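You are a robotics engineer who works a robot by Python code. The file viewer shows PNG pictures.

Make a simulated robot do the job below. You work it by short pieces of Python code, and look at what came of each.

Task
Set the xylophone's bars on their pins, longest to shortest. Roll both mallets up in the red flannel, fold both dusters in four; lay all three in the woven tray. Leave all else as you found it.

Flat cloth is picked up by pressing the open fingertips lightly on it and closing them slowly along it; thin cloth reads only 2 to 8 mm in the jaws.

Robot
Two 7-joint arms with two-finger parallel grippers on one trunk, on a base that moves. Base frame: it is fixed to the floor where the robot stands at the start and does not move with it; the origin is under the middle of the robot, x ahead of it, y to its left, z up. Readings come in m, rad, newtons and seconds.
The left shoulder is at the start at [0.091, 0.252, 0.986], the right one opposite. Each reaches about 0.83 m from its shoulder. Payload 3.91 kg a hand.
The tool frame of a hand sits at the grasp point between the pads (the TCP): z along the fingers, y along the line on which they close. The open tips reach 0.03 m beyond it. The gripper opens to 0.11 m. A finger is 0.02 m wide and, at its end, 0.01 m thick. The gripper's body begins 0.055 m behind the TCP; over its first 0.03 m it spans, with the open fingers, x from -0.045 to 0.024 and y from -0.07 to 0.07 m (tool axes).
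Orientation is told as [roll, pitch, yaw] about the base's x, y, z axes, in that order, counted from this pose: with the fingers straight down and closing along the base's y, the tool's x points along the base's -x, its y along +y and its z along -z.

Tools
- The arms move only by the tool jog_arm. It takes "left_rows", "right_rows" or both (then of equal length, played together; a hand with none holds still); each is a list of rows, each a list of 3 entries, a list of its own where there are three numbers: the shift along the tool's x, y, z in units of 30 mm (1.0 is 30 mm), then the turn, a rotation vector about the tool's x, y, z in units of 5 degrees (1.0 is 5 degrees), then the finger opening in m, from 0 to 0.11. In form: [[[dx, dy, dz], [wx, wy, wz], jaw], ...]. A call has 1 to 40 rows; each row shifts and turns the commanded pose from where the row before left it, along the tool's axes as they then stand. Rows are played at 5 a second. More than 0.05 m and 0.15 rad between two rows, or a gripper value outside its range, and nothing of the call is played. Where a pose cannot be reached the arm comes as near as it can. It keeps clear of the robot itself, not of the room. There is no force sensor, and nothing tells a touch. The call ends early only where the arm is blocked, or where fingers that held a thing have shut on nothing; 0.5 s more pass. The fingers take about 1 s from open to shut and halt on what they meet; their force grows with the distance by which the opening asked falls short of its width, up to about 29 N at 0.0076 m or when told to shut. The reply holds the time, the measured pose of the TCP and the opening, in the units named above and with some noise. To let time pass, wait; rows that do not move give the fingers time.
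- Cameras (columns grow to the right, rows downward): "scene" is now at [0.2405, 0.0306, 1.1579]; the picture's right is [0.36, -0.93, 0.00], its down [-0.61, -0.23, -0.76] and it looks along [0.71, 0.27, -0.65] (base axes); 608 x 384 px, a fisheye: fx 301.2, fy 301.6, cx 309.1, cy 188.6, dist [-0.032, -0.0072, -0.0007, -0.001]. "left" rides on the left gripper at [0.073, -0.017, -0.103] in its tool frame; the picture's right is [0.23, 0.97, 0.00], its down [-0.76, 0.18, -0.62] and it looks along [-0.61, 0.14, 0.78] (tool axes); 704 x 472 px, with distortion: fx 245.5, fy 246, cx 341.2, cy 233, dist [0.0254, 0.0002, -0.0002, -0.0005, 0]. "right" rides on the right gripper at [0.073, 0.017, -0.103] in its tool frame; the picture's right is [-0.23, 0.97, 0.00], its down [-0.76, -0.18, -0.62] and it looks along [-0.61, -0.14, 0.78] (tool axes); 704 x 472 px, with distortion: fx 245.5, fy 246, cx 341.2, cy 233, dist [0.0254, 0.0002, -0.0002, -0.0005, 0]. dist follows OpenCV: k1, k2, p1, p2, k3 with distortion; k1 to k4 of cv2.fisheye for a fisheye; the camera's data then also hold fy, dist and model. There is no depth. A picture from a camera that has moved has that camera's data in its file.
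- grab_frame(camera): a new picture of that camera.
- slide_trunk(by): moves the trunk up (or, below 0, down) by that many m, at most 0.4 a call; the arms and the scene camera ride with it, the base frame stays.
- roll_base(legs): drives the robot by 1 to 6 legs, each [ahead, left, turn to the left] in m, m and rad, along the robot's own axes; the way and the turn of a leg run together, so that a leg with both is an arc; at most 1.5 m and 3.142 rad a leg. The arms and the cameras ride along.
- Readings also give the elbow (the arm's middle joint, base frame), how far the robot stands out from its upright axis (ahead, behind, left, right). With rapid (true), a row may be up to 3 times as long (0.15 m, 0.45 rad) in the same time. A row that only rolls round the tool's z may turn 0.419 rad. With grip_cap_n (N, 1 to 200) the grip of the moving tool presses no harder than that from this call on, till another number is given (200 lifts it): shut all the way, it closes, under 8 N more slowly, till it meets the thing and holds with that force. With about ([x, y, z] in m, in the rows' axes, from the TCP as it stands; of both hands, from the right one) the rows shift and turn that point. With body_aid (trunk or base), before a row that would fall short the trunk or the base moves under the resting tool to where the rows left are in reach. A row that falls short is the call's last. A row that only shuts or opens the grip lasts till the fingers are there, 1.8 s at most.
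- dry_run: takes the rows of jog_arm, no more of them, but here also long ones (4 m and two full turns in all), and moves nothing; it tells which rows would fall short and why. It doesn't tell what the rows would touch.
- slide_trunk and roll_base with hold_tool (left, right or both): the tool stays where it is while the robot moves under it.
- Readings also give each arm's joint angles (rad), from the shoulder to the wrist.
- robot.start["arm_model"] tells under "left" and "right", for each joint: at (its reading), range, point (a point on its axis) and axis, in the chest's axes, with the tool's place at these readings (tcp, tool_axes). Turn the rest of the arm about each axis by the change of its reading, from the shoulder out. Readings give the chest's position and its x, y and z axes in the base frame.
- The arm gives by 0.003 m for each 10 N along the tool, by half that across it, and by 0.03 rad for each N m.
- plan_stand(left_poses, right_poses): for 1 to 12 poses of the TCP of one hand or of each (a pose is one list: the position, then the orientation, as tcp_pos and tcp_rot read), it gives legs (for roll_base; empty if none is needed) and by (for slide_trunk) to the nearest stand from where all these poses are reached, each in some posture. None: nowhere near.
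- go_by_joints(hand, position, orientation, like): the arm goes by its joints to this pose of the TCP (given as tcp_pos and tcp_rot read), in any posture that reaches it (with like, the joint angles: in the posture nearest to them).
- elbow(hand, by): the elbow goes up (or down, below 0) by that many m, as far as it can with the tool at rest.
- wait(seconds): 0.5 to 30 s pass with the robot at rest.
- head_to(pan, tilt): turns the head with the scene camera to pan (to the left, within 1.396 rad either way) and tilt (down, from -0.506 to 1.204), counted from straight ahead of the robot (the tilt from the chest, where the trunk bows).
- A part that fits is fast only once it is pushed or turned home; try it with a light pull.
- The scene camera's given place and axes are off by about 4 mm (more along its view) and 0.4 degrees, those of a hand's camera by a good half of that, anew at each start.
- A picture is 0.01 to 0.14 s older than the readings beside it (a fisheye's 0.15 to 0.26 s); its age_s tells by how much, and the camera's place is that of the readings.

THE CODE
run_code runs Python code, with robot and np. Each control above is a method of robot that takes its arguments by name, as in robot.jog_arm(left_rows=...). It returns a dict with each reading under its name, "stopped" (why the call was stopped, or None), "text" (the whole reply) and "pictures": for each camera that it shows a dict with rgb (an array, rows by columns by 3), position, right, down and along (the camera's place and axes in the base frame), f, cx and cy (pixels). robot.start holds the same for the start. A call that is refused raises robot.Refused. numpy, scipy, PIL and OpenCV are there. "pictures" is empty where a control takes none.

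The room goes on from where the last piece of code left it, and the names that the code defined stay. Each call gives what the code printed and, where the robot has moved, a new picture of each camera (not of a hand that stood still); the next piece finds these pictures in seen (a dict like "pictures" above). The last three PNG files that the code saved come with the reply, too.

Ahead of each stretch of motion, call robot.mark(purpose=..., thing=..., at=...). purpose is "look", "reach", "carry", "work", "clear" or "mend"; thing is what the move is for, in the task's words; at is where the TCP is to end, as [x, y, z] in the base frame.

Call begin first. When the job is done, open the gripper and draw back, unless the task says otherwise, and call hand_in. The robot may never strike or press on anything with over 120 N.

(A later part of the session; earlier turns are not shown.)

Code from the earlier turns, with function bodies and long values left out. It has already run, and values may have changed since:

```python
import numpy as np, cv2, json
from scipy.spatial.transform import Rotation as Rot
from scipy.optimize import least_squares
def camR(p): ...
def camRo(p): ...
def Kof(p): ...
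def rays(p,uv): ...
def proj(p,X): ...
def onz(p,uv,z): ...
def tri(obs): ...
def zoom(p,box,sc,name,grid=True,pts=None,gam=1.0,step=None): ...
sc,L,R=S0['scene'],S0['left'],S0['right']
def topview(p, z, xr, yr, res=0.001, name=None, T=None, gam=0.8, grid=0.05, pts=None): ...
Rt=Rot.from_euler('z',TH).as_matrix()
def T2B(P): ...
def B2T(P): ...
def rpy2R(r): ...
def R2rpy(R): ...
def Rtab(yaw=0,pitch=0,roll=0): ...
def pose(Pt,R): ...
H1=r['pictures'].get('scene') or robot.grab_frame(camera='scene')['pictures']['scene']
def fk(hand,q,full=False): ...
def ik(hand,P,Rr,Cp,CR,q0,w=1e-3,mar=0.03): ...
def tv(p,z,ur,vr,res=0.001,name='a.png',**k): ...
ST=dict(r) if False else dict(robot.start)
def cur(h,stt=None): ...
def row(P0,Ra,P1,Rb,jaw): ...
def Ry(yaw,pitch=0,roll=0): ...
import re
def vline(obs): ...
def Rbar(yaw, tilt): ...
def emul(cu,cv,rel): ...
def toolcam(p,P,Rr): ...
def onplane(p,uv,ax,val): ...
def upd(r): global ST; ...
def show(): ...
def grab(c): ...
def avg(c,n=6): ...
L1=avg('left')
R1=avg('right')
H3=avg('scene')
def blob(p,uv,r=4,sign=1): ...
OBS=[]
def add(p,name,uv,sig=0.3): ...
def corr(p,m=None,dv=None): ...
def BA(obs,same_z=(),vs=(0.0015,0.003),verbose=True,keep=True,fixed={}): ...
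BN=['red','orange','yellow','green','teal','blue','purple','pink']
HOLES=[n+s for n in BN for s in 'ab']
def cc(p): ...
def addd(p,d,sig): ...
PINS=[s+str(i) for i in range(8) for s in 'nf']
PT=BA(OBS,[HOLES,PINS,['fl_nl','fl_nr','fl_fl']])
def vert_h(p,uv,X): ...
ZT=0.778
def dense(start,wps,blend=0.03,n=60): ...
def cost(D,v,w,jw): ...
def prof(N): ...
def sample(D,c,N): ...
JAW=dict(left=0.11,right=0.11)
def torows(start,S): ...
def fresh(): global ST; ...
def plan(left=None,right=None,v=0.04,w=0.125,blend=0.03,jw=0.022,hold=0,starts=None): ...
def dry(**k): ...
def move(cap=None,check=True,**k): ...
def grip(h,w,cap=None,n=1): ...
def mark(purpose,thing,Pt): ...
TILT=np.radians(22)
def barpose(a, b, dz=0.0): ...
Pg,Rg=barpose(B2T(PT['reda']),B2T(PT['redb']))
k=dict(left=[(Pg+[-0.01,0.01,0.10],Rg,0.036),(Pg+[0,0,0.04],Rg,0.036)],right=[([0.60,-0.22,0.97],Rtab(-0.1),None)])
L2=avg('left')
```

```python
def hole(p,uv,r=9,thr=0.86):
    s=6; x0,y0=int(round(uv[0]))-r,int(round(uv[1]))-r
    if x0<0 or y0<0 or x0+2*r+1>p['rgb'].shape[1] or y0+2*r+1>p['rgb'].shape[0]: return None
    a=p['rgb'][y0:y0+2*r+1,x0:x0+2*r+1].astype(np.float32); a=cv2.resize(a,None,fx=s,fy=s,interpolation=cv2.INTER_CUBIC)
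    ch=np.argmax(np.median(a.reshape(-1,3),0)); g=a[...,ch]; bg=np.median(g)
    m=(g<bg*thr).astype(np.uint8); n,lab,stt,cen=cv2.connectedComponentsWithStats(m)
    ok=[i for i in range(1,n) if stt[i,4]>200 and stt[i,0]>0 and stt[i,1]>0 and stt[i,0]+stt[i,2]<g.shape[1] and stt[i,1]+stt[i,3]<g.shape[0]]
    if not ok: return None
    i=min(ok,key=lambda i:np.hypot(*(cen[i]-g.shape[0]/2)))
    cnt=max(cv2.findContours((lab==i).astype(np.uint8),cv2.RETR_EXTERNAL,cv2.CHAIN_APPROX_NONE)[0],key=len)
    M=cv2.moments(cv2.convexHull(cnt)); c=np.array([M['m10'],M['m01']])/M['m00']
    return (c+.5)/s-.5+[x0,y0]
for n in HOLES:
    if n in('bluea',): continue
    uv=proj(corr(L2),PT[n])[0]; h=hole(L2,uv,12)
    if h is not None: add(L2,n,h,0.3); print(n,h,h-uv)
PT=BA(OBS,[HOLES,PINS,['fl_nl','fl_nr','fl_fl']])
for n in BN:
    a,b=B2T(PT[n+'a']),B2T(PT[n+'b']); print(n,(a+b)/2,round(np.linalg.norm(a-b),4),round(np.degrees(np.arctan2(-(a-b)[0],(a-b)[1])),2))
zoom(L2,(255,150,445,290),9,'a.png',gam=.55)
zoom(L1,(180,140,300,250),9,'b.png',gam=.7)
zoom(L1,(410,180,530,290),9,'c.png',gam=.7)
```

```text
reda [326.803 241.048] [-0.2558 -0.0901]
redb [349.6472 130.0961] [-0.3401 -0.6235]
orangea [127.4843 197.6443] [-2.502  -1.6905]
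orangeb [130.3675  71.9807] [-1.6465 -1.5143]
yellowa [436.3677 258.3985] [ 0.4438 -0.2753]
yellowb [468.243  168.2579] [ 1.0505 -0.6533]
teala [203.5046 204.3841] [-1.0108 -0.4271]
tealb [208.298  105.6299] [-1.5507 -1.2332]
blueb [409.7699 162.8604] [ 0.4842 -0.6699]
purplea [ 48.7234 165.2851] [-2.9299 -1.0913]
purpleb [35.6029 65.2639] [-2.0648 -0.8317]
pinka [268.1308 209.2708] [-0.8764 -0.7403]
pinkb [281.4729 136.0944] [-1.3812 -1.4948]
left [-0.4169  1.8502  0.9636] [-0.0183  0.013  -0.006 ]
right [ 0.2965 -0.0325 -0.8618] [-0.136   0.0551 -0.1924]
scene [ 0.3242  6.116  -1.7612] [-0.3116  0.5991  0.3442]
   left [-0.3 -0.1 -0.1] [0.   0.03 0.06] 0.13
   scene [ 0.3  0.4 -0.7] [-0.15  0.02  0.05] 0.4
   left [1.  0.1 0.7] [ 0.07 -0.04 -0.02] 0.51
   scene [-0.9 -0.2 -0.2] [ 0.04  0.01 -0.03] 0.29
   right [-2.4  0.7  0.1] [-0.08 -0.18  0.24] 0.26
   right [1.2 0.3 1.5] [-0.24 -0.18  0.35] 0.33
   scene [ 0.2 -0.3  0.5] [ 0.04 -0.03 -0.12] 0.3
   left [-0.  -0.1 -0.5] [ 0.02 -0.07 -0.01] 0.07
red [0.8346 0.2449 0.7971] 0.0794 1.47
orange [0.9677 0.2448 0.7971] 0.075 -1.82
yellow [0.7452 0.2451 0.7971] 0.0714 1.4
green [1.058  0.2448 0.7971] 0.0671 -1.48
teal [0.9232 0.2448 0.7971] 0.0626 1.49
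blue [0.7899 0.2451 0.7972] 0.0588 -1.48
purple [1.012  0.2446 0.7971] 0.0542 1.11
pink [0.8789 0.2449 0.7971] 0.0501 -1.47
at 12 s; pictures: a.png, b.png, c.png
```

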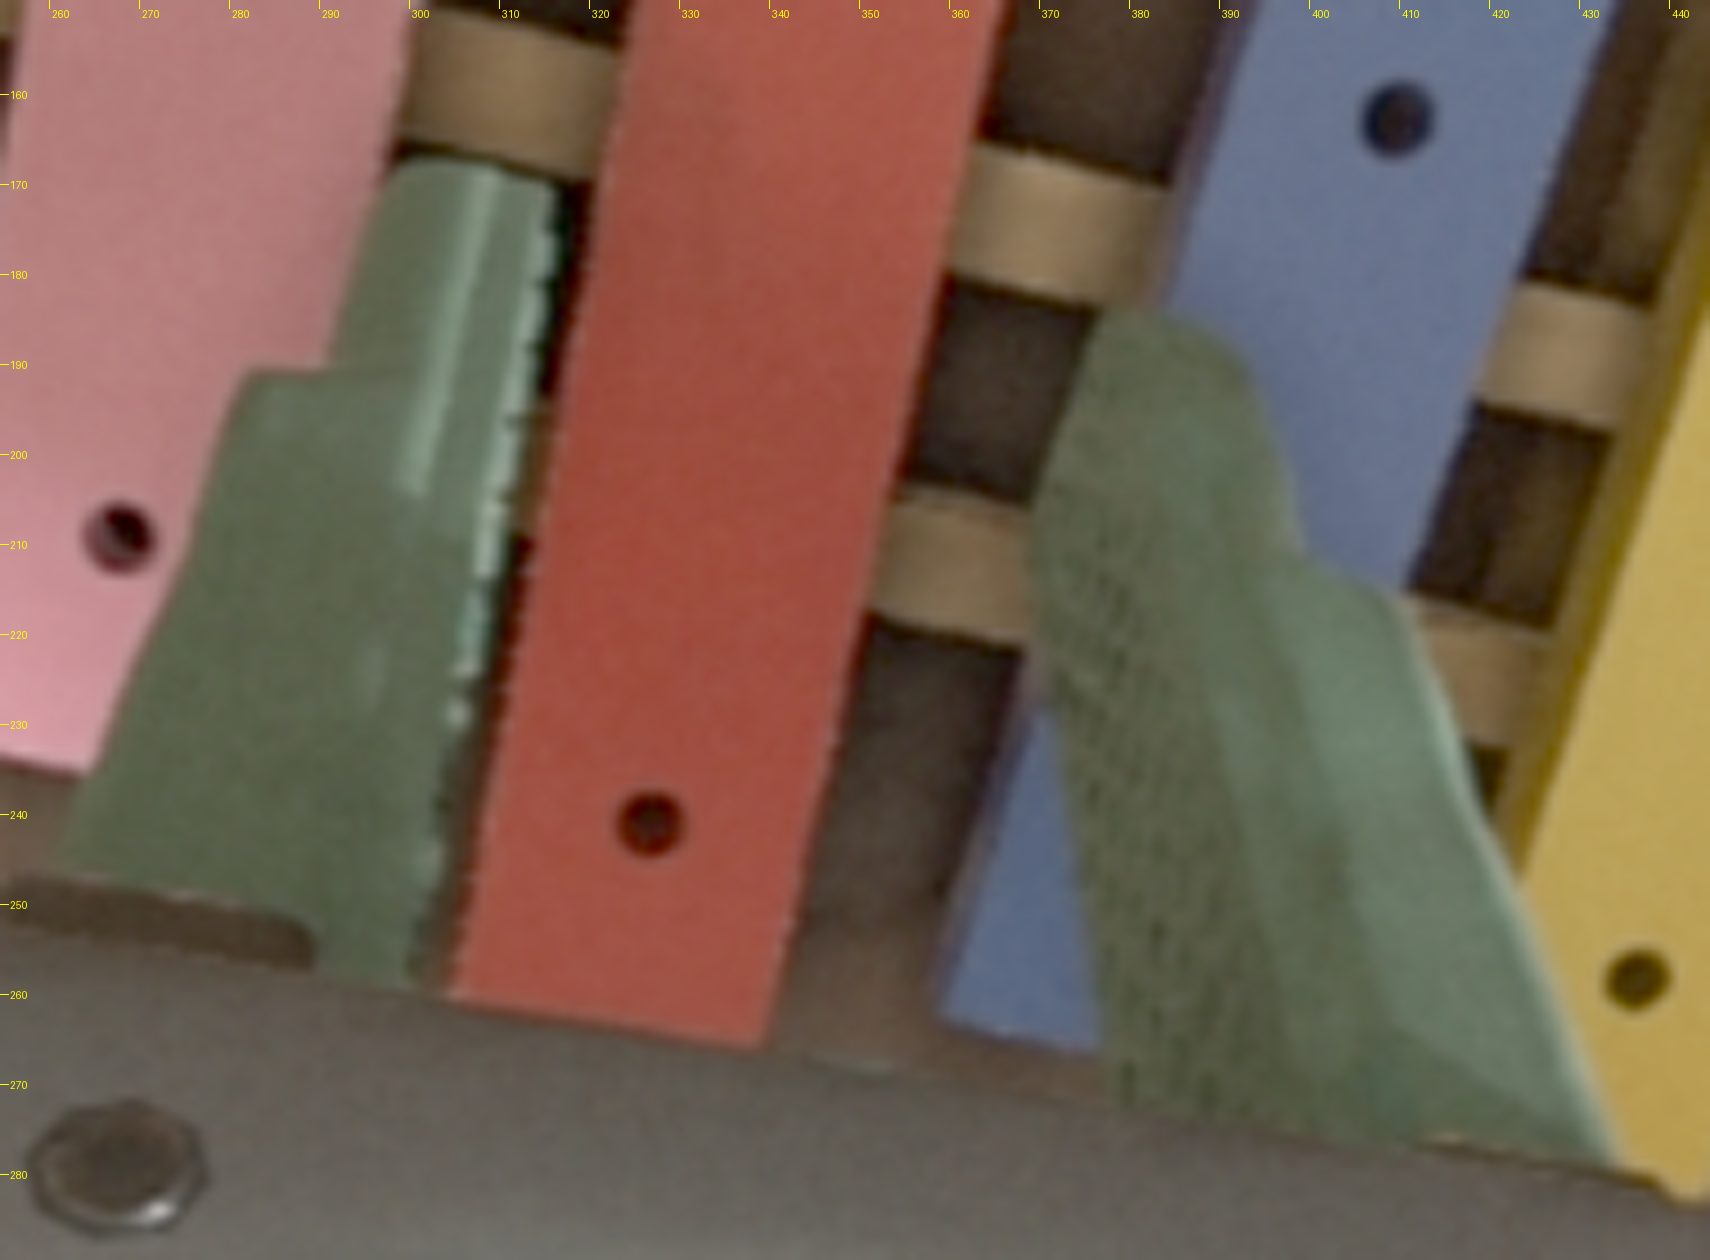

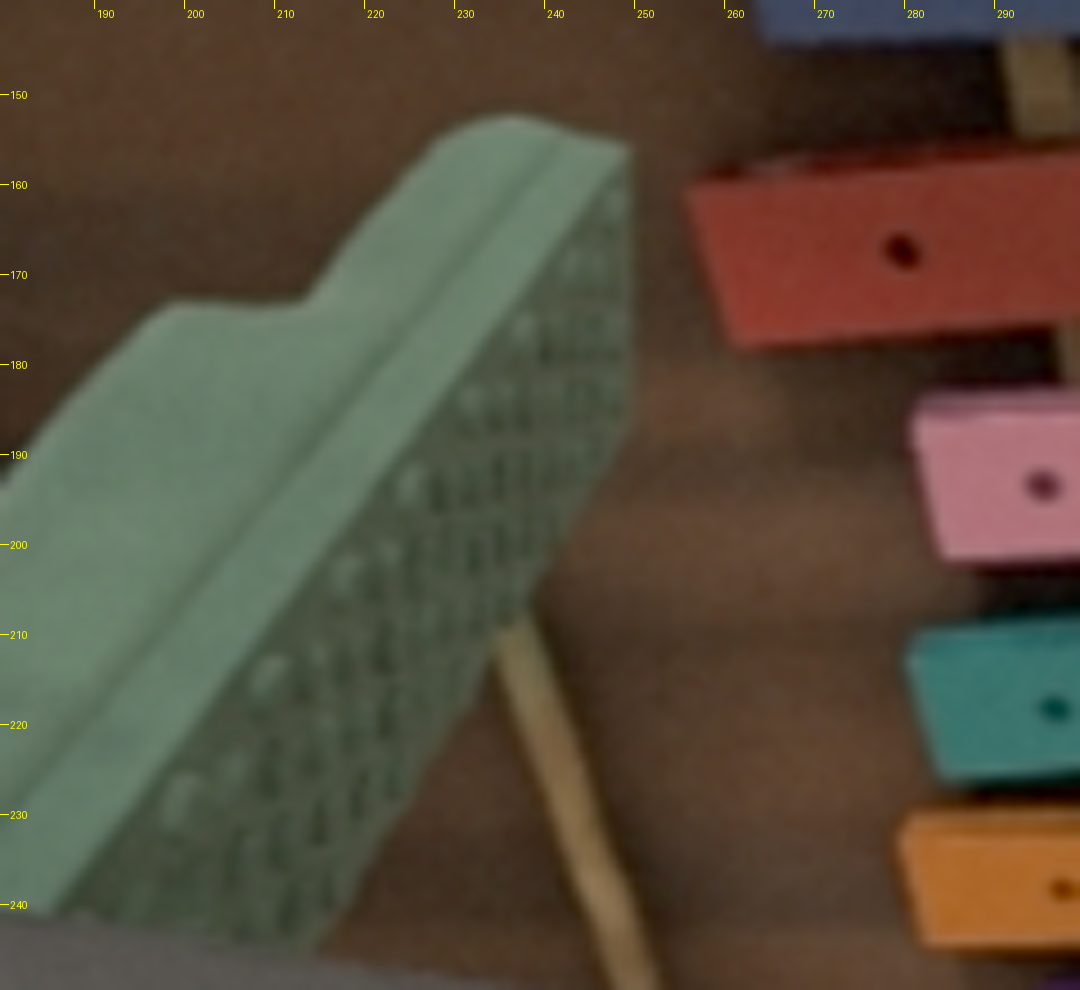

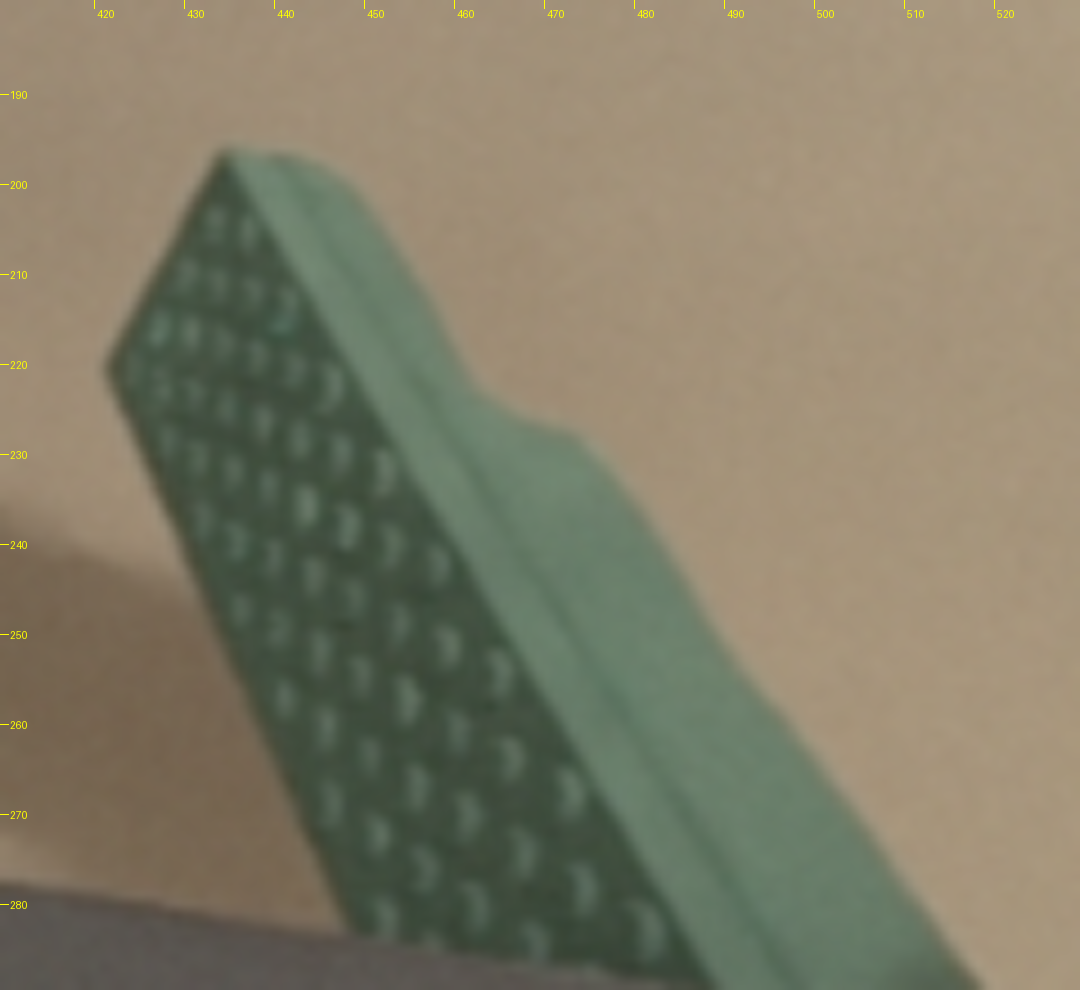

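```python
LC0=toolcam(L2,*L2['tcp']); LC0['cam']='left'; print(LC0['position'],LC0['along'])
LC=corr(LC0)
def sh(p,dy): q=dict(p); q['position']=p['position']-np.array([0,dy,0]); return q
print('front corner',tri([(sh(LC,-0.055),(249.6,156)),(sh(LC,-0.0181),(316.3,170)),(sh(LC,0.055),(434,196)),(sh(LC,0.0181),(376.7,184))]))
print('back corner',tri([(sh(LC,-0.055),(249.8,186)),(sh(LC,0.055),(421,220.3)),(sh(LC,0.0181),(368.5,210))]))
print(onplane(LC,[(297,169),(290,190),(281,191),(393,189),(410,216)],0,0.01))
```

```text
[ 0.0727 -0.0167 -0.1022] [-0.6062  0.1414  0.7827]
front corner (array([0.0092, 0.0012, 0.0297]), [array([ 0. , -0.2]), array([-0. ,  0.5]), array([0.1, 0. ]), array([-0.1, -0.3])])
back corner (array([-0.0094,  0.0014,  0.0295]), [array([0.3, 0. ]), array([0.5, 0.2]), array([-0.7, -0.2])])
[[ 0.01   -0.0273  0.0247]
 [ 0.01   -0.0273  0.0011]
 [ 0.01   -0.0311 -0.0014]
 [ 0.01    0.0286  0.0257]
 [ 0.01    0.0331 -0.0005]]
at 12 s; pictures: none, as the robot has not moved
```

```python
OFFY=0.0013
def barpose(a,b,dz=0.0):
    c=(a+b)/2; d=(a-b); yaw=np.arctan2(d[1],d[0]); d=np.array([np.cos(yaw),np.sin(yaw),0]); n=np.array([-d[1],d[0],0])
    return c+d*0.008-n*OFFY+[0,0,-0.0100+0.031+dz],Rbar(yaw,TILT)
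def told(p,X):  # true point -> as this view's told frame has it
    dv=p.get('dv',np.zeros(6)); c=corr(p)['position']
    return c+Rot.from_rotvec(-dv[3:]).apply(X-(c+dv[:3]))
Pg,Rg=barpose(B2T(told(L2,PT['reda'])),B2T(told(L2,PT['redb']))); print(Pg)
mark("reach","red bar",Pg)
move(left=[(Pg+[0,0,0.018],Rg,0.033),(Pg,Rg,0.033)],v=0.015,blend=0.005)
show(); L3=avg('left',3); L3['tcp']=cur('left')
grip('left',0.0,cap=20)
show(); L4=avg('left',3); L4['tcp']=cur('left')
zoom(L3,(200,40,480,300),4,'a.png',gam=.6,pts=proj(corr(L3),[PT[n] for n in HOLES]))
zoom(L4,(200,40,480,300),4,'b.png',gam=.6,pts=proj(corr(L4),[PT[n] for n in HOLES]))
```

```text
[0.8355 0.253  0.8186]
NOTE ["left joints allow a turn about the tool's z of: [2.269, -3.665]"]
left T [0.8361 0.2525 0.8187] rpy [ 0.2 22.  91.8] w 0.0333 q [2.456, 1.328, -1.833, 1.862, -1.255, 1.251, -0.761] el [0.6044 0.5291 1.005 ]
right T [ 0.5999 -0.2203  0.9699] rpy [-0.1  0.1 -5.8] w 0.1101 q [2.506, 0.681, -1.342, 2.058, 1.983, -1.82, 1.258] el [ 0.4557 -0.4792  1.073 ]
base [0.2486 0.0453] -0.299 chest [0.2982, 0.1159, 0.9976] t 13.0
width 0.0262
left T [0.8361 0.2526 0.8186] rpy [ 0.2 22.  91.8] w 0.0262 q [2.456, 1.328, -1.833, 1.862, -1.255, 1.251, -0.761] el [0.6044 0.5291 1.005 ]
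right T [ 0.5999 -0.2203  0.9699] rpy [-0.1  0.1 -5.8] w 0.1101 q [2.506, 0.681, -1.342, 2.058, 1.983, -1.819, 1.258] el [ 0.4557 -0.4792  1.073 ]
base [0.2486 0.0453] -0.299 chest [0.2982, 0.1159, 0.9976] t 13.7
at 14 s; pictures: scene, left, a.png, b.png
```

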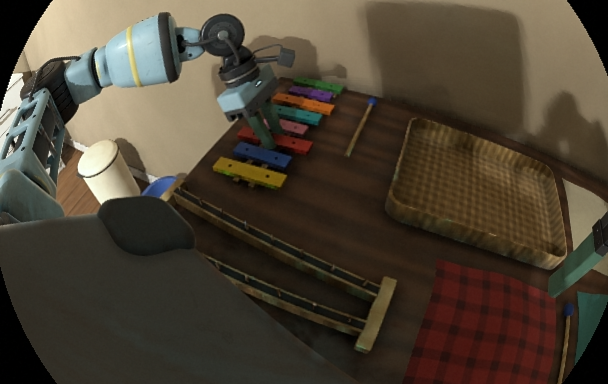

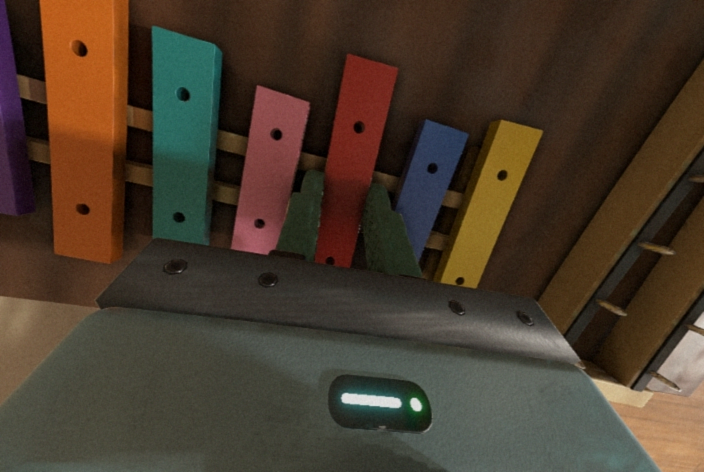

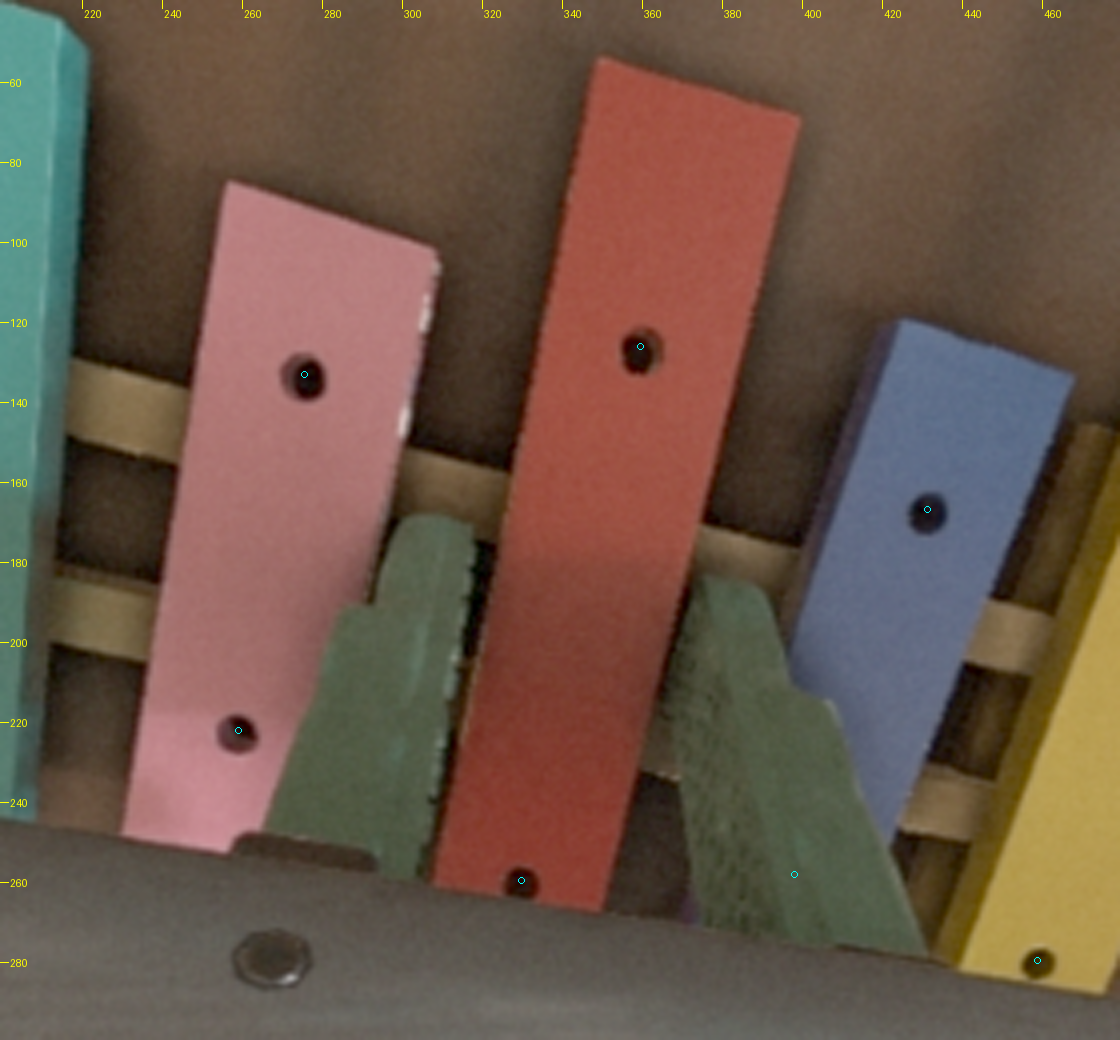

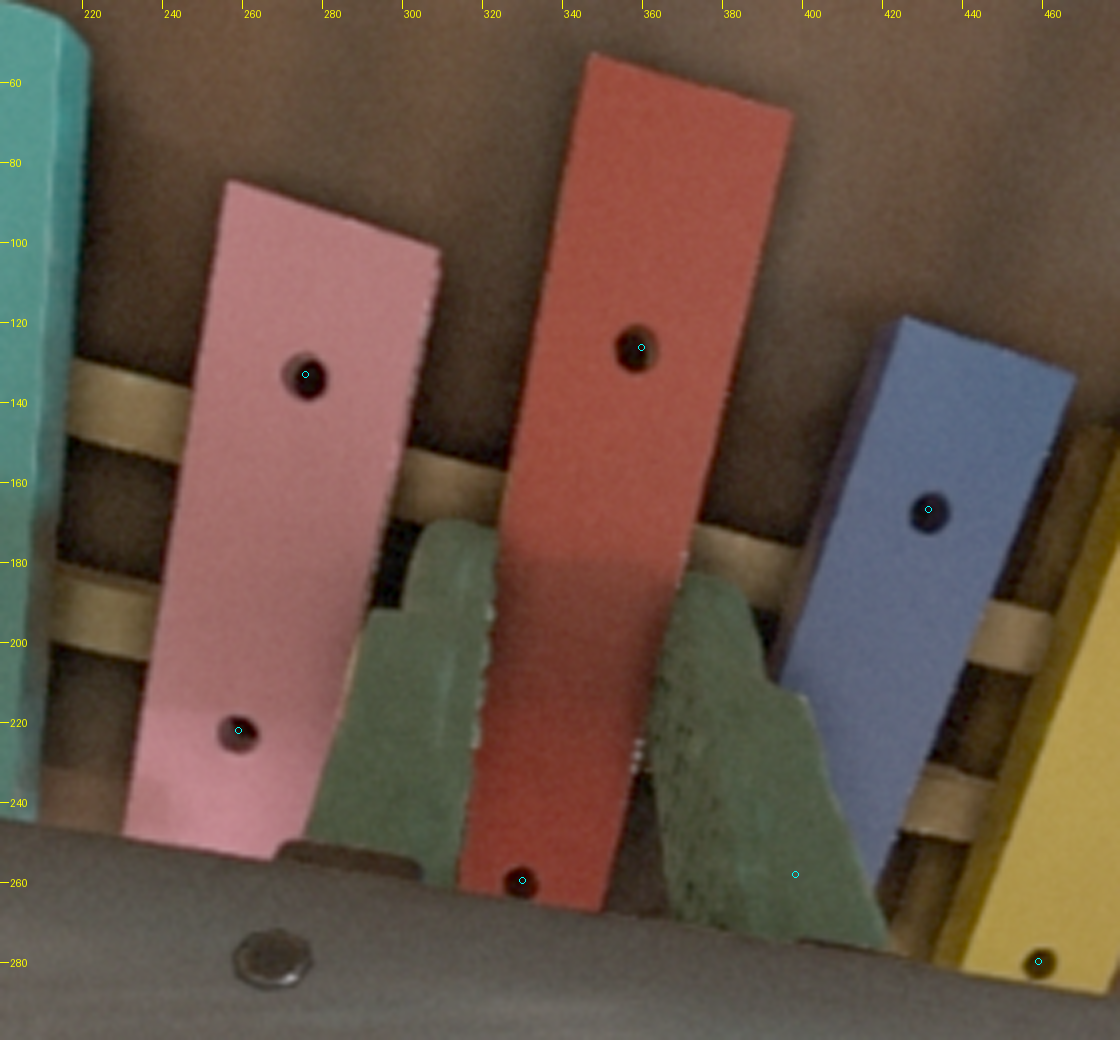

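```python
for n in HOLES:
    if n in('bluea','reda','redb'): continue
    uv=proj(corr(L3),PT[n])[0]; h=hole(L3,uv,14)
    if h is not None: add(L3,n,h,0.3)
PT=BA(OBS,[HOLES,PINS,['fl_nl','fl_nr','fl_fl']],verbose=False)
def dark(p,uv,r=7): return blob(p,uv,r)
def inhand(p,uva,uvb,zt):
    q=corr(p,None,p.get('dv')); P,Rr=p['tcp']
    X=onz(q,[uva,uvb],zt); X=np.array([told(p,x) for x in X])
    return dict(a=Rr.T@(X[0]-P),b=Rr.T@(X[1]-P),n=Rr.T@np.array([0,0,1.]),uva=np.array(uva),uvb=np.array(uvb))
L4['dv']=L3['dv']; ZB=np.mean([PT[n][2] for n in HOLES]); print(ZB,L3['dv'])
IH=inhand(L4,(329.8,260.2),hole(L4,(359,127),14),ZB); print(IH,np.linalg.norm(IH['a']-IH['b']))
def placepose(IH,f,n,ztop):
    # f,n pins (table frame); returns TCP (table) and R (base)
    d=(f-n)[:2]; d=np.r_[d/np.linalg.norm(d),0]; zz=np.array([0,0,1.]); W=np.stack([d,np.cross(zz,d),zz],1)
    e=IH['a']-IH['b']; e/=np.linalg.norm(e); m=IH['n']-e*(e@IH['n']); m/=np.linalg.norm(m); E=np.stack([e,np.cross(m,e),m],1)
    Rr=W@E.T; c=(f+n)/2; c=np.r_[c[:2],ztop]
    return c-Rr@((IH['a']+IH['b'])/2),Rt@Rr
c0=B2T((PT['f0']+PT['n0'])/2); dd=np.array([np.cos(-0.052),np.sin(-0.052),0])
Pp,Rp=placepose(IH,c0+dd*0.04,c0-dd*0.04,0.8205+0.009+0.022); print(Pp,np.degrees(R2rpy(Rt.T@Rp)))
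mark("carry","red bar",Pp)
P,_=cur('left');P=B2T(P)
move(left=[(P+[0,0,0.06],cur('left')[1]),(Pp+[0,0,0.015],Rp),(Pp,Rp)],blend=[0.035,0.012])
show(); L5=avg('left'); L5['tcp']=cur('left')
zoom(L5,(0,0,704,330),2.6,'a.png',gam=.6,pts=proj(corr(L5),[PT[n] for n in PINS]))
```

```text
0.7971120122572095 [-0.0001 -0.0004 -0.0001  0.0004 -0.0021  0.0001]
{'a': array([-0.0378,  0.0015,  0.0077]), 'b': array([0.0356, 0.0012, 0.0374]), 'n': array([ 0.3746,  0.0037, -0.9272]), 'uva': array([329.8, 260.2]), 'uvb': array([358.6027, 126.8435])} 0.07912634991223001
[0.6222 0.3151 0.8728] [ 0.2292 22.0192 -3.0542]
NOTE ["left joints allow a turn about the tool's z of: [0.873, -4.887]"]
left T [0.6217 0.316  0.8725] rpy [ 0.2 21.9 -3.2] w 0.0262 q [2.445, 1.581, -1.566, 2.379, -1.045, 1.916, -1.995] el [0.5321 0.5693 0.992 ]
right T [ 0.6    -0.2203  0.9698] rpy [-0.1  0.1 -5.8] w 0.1101 q [2.506, 0.681, -1.342, 2.058, 1.983, -1.819, 1.258] el [ 0.4557 -0.4792  1.073 ]
base [0.2486 0.0453] -0.299 chest [0.2982, 0.116, 0.9976] t 17.5
at 18 s; pictures: scene, left, a.png
```

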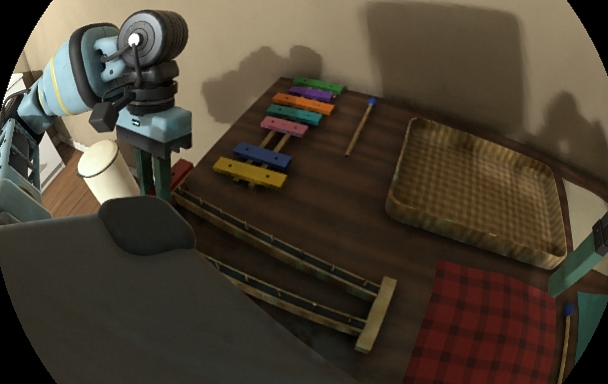

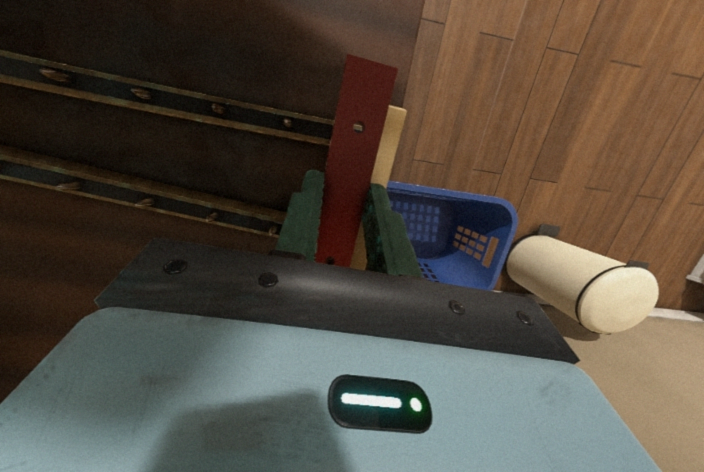

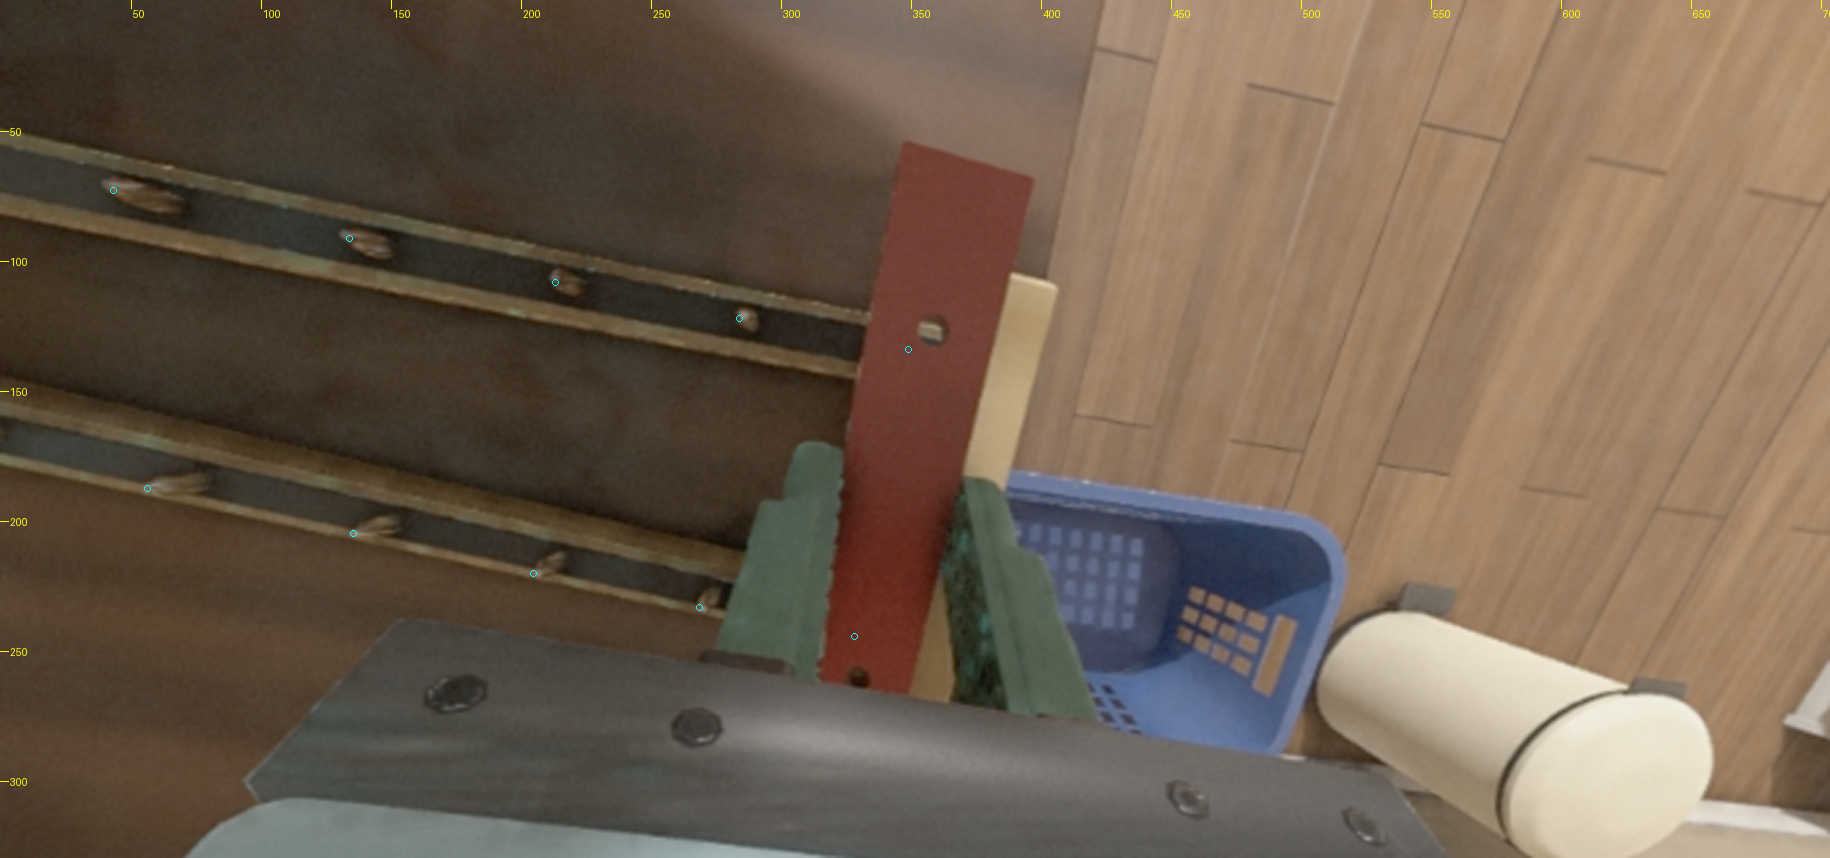

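```python
zoom(L5,(25,55,165,205),9,'a.png',gam=.55)
zoom(L5,(190,90,420,280),7,'b.png',gam=.55)
print(hole(L5,(358,127),14))
```

```text
[359.0427 126.6941]
at 18 s; pictures: a.png, b.png
```

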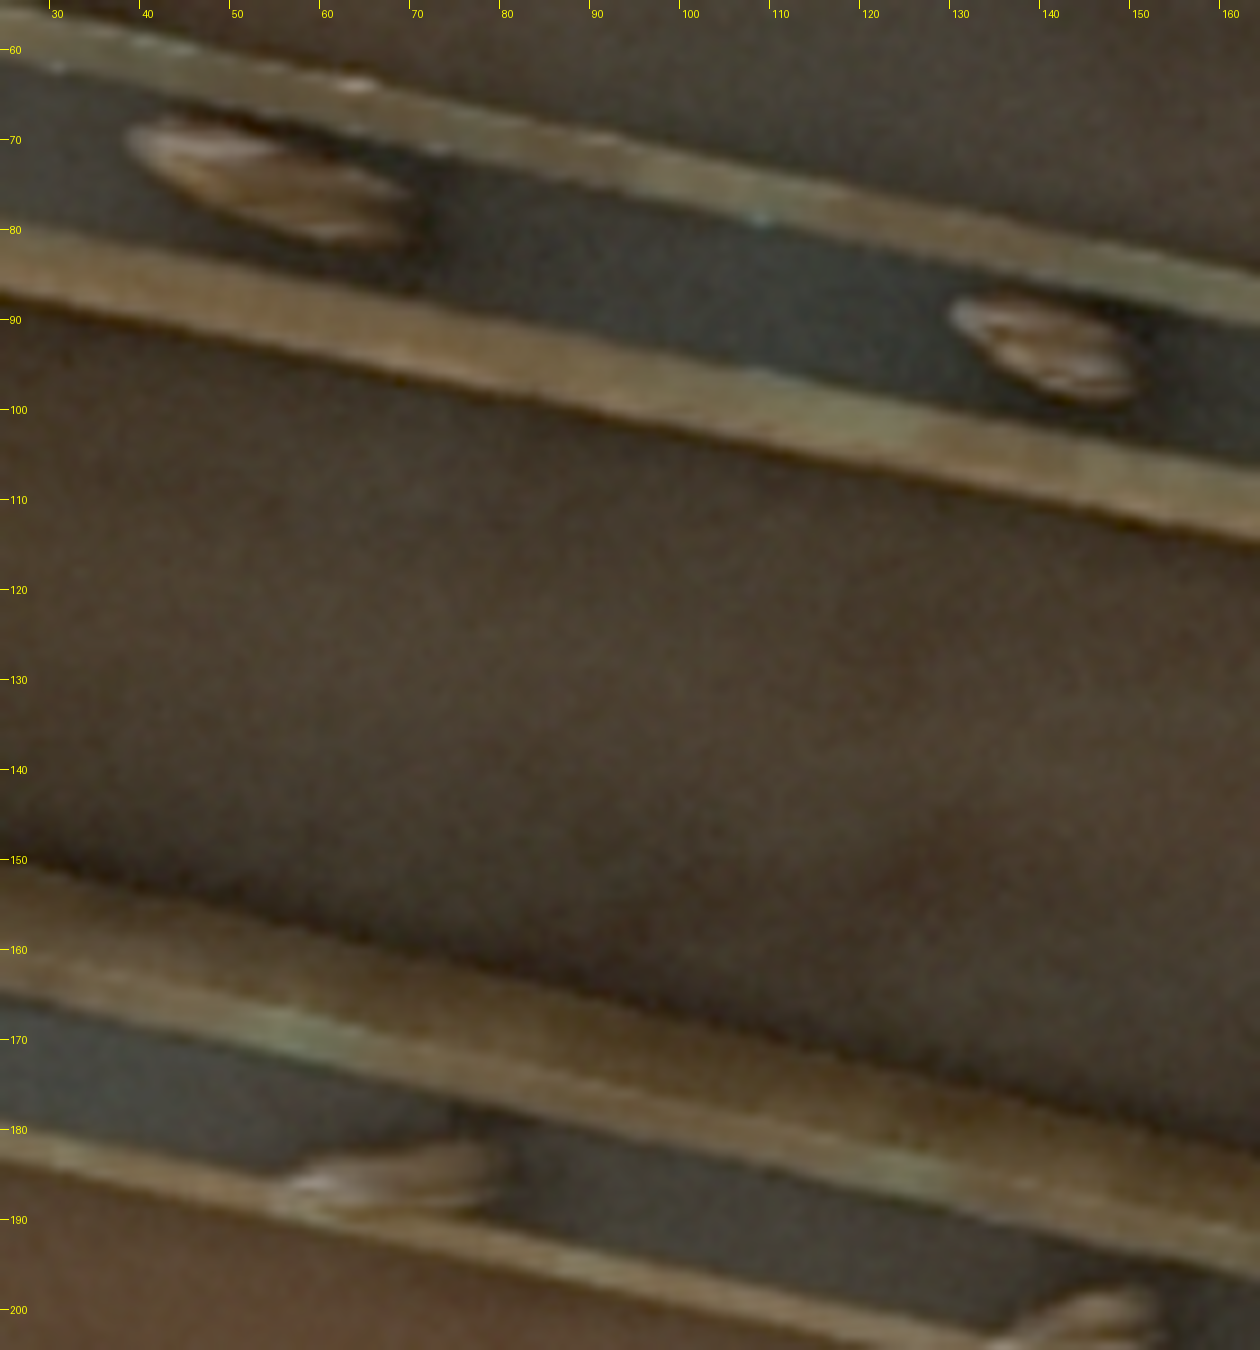

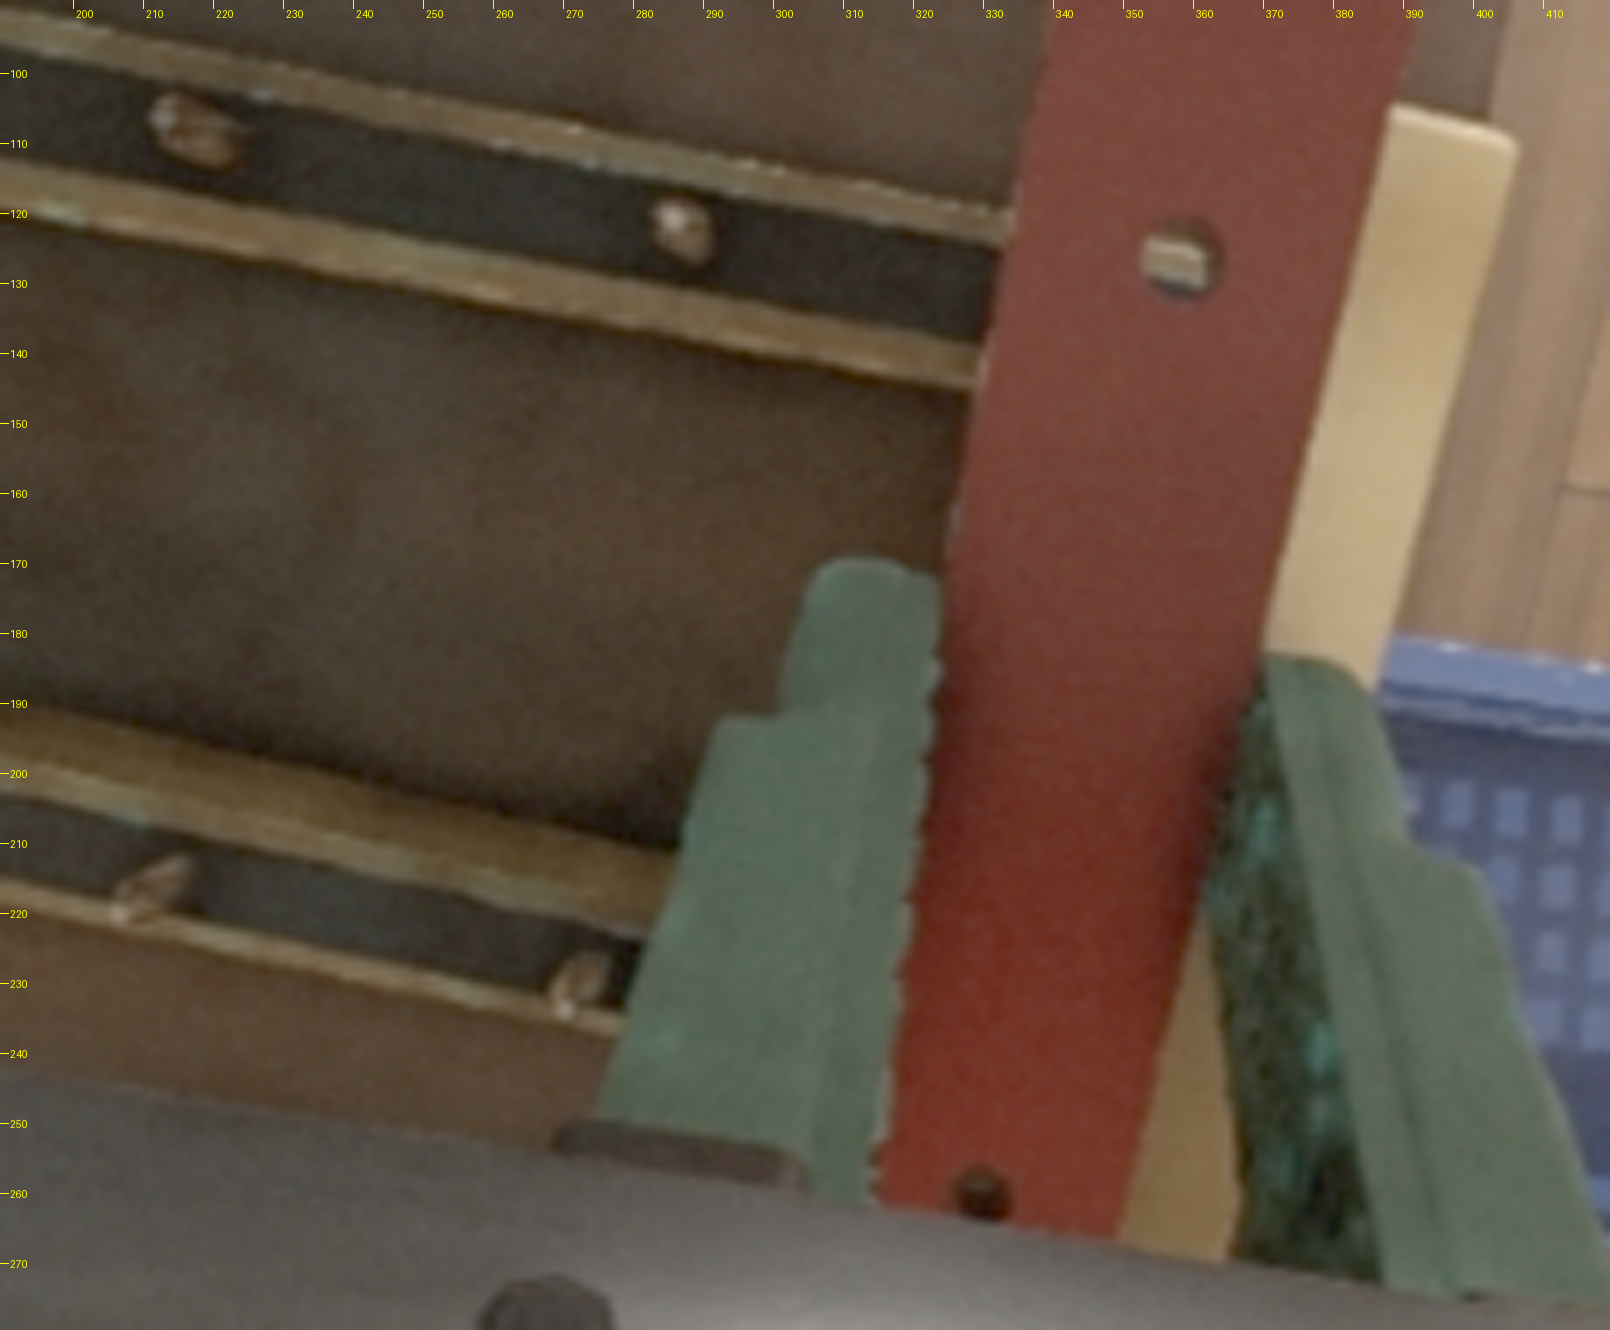

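```python
SP=lambda i:0.0794-0.00419*i
def pinxy(m,name,z=None):
    i=int(name[1]); s=1 if name[0]=='f' else -1; d=np.array([np.cos(m[2]),np.sin(m[2])]); nn=np.array([d[1],-d[0]])
    return np.r_[m[:2]+nn*m[3]*i+s*d*SP(i)/2,m[4] if z is None else z]
def fitframe(p,tips,m0,free=(0,1,2,3,4),pr=None,bases=None):
    q=corr(p); names=list(tips); uv=np.array([tips[n] for n in names]); free=list(free)
    def f(x):
        m=m0.copy(); m[free]=x; r=((proj(q,T2B([pinxy(m,n) for n in names]))-uv)/0.4).ravel()
        return r if pr is None else np.r_[r,(x-m0[free])/np.array(pr)[free]]
    so=least_squares(f,m0[free],x_scale=1e-3); m=m0.copy(); m[free]=so.x
    print('frame',m,'yaw',np.degrees(m[2]).round(2),'res px',(so.fun[:2*len(names)]*0.4).round(1))
    return m
tips5=dict(n1=(285.8,120.5),n2=(212.8,106.3),n3=(132,89.7),n4=(41.5,70.8),f1=(270.2,233.4),f2=(206.8,219.8),f3=(136,204.7),f4=(57.5,187.7))
FM=fitframe(L5,tips5,np.array([0.6145,0.317,-0.052,0.0428,0.8205]))
for n,uv in dict(n3=(146.3,94.8),n4=(64.5,77.5),f4=(77,184.7),f3=(149,201)).items(): print(n,vert_h(corr(L5),uv,T2B(pinxy(FM,n)))[2])
addd(L5,tips5,0.4)
add(L5,'blk',(406,111),0.6); add(L,'blk',(423.3,132),0.6); add(H1,'blk',(261.5,43.5),0.6); add(sc,'blk',(113.5,210.3),0.6)
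PT=BA(OBS,[HOLES,PINS,['fl_nl','fl_nr','fl_fl']]); print('block',B2T(PT['blk']))
for i in range(8):
    a,b=B2T(PT['f%d'%i]),B2T(PT['n%d'%i]); print(i,(a+b)/2,round(np.linalg.norm(a-b),4),round(np.degrees(np.arctan2((a-b)[1],(a-b)[0])),2))
```

```text
frame [ 0.6147  0.318  -0.0514  0.0425  0.8235] yaw -2.94 res px [-0.3 -0.4  0.1 -0.3  0.5  0.2  0.3  0.4  0.1  0.2 -0.1  0.   0.1 -0.  -0.9 -0.1]
n3 0.8119341852195182
n4 0.8114242792844335
f4 0.810335808221182
f3 0.8108487504852346
left [-0.2348  1.9477  1.0028] [-0.0666 -0.0592  0.0077]
right [ 0.4363  0.1756 -1.0803] [-0.1138  0.0643 -0.1923]
scene [ 0.4166  5.6114 -1.983 ] [-0.3063  0.5459  0.3607]
   left [-0.5  0.2  0. ] [0.02 0.06 0.09] 0.13
   scene [ 0.2  0.6 -0.7] [-0.14  0.03  0.04] 0.41
   left [0.7 0.3 1.1] [ 0.1  -0.01  0.04] 0.54
   scene [-1.  -0.2 -0.2] [ 0.03  0.01 -0.03] 0.29
   right [-2.3  0.9  0.4] [-0.05 -0.13  0.25] 0.27
   right [1.2 0.5 1.9] [-0.22 -0.17  0.36] 0.34
   scene [ 0.3 -0.3  0.6] [ 0.05 -0.03 -0.12] 0.3
   left [ 0.   0.1 -0.1] [ 0.01 -0.    0.01] 0.1
   left [-0.2 -0.3  0.3] [ 0.02 -0.12  0.02] 0.09
   left [ 0.5 -0.5 -1.4] [-0.03 -0.11 -0.13] 0.1
block [0.5538 0.3573 0.8015]
0 [0.615  0.3173 0.8214] 0.0781 -2.09
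1 [0.6136 0.2744 0.8214] 0.0753 -3.38
2 [0.6114 0.2317 0.8214] 0.0713 -3.21
3 [0.6089 0.189  0.8215] 0.0674 -3.23
4 [0.6065 0.1464 0.8213] 0.0632 -3.01
5 [0.6043 0.1034 0.8214] 0.0582 -3.93
6 [0.602  0.0605 0.8214] 0.0546 -3.7
7 [0.5997 0.0177 0.8213] 0.0508 -3.54
at 18 s; pictures: none, as the robot has not moved
```

```python
FM=fitframe(L5,tips5,FM,pr=[1,1,1,0.0002,0.001]) if False else fitframe(L5,tips5,np.array([0.6147,0.318,-0.0514,0.0427,0.8225]),pr=[1,1,1,0.0001,0.0007])
LC=corr(LC0)
IH=inhand(L4,(329.8,260.2),(358.5,126.8),ZB) if False else IH
L4['dv']=L3['dv']; ZB=np.mean([PT[n][2] for n in HOLES]); IH=inhand(L4,(329.8,260.2),(358.5,126.8),ZB); print(IH,np.linalg.norm(IH['a']-IH['b']))
Pp,Rp=placepose(IH,pinxy(FM,'f0'),pinxy(FM,'n0'),FM[4]+0.009+0.003); print(Pp)
mark("carry","red bar",Pp)
move(left=[(Pp,Rp)],v=0.012)
show(); L6=avg('left'); L6['tcp']=cur('left')
zoom(L6,(170,90,420,280),7,'a.png',gam=.55,pts=proj(corr(L6),T2B([pinxy(FM,n) for n in PINS])))
```

```text
frame [ 0.6151  0.318  -0.052   0.0426  0.8231] yaw -2.98 res px [-0.3 -0.3  0.1 -0.2  0.5  0.4  0.2  0.5  0.2  0.  -0.  -0.1  0.2 -0.2 -0.9 -0.3]
{'a': array([-0.038 ,  0.0013,  0.0074]), 'b': array([0.0353, 0.0011, 0.037 ]), 'n': array([ 0.3746,  0.0037, -0.9272]), 'uva': array([329.8, 260.2]), 'uvb': array([358.5, 126.8])} 0.07907172429738454
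[0.6221 0.3163 0.8562]
NOTE ["left joints allow a turn about the tool's z of: [0.873, -4.887]"]
left T [0.6217 0.3159 0.8559] rpy [ 0.3 21.9 -3.1] w 0.0262 q [2.407, 1.59, -1.59, 2.389, -1.096, 1.88, -2.014] el [0.5301 0.5699 0.9899]
right T [ 0.6    -0.2203  0.9699] rpy [-0.1  0.1 -5.8] w 0.1101 q [2.506, 0.681, -1.342, 2.058, 1.983, -1.82, 1.258] el [ 0.4557 -0.4792  1.073 ]
base [0.2486 0.0453] -0.299 chest [0.2982, 0.1159, 0.9976] t 18.4
at 18 s; pictures: scene, left, a.png
```

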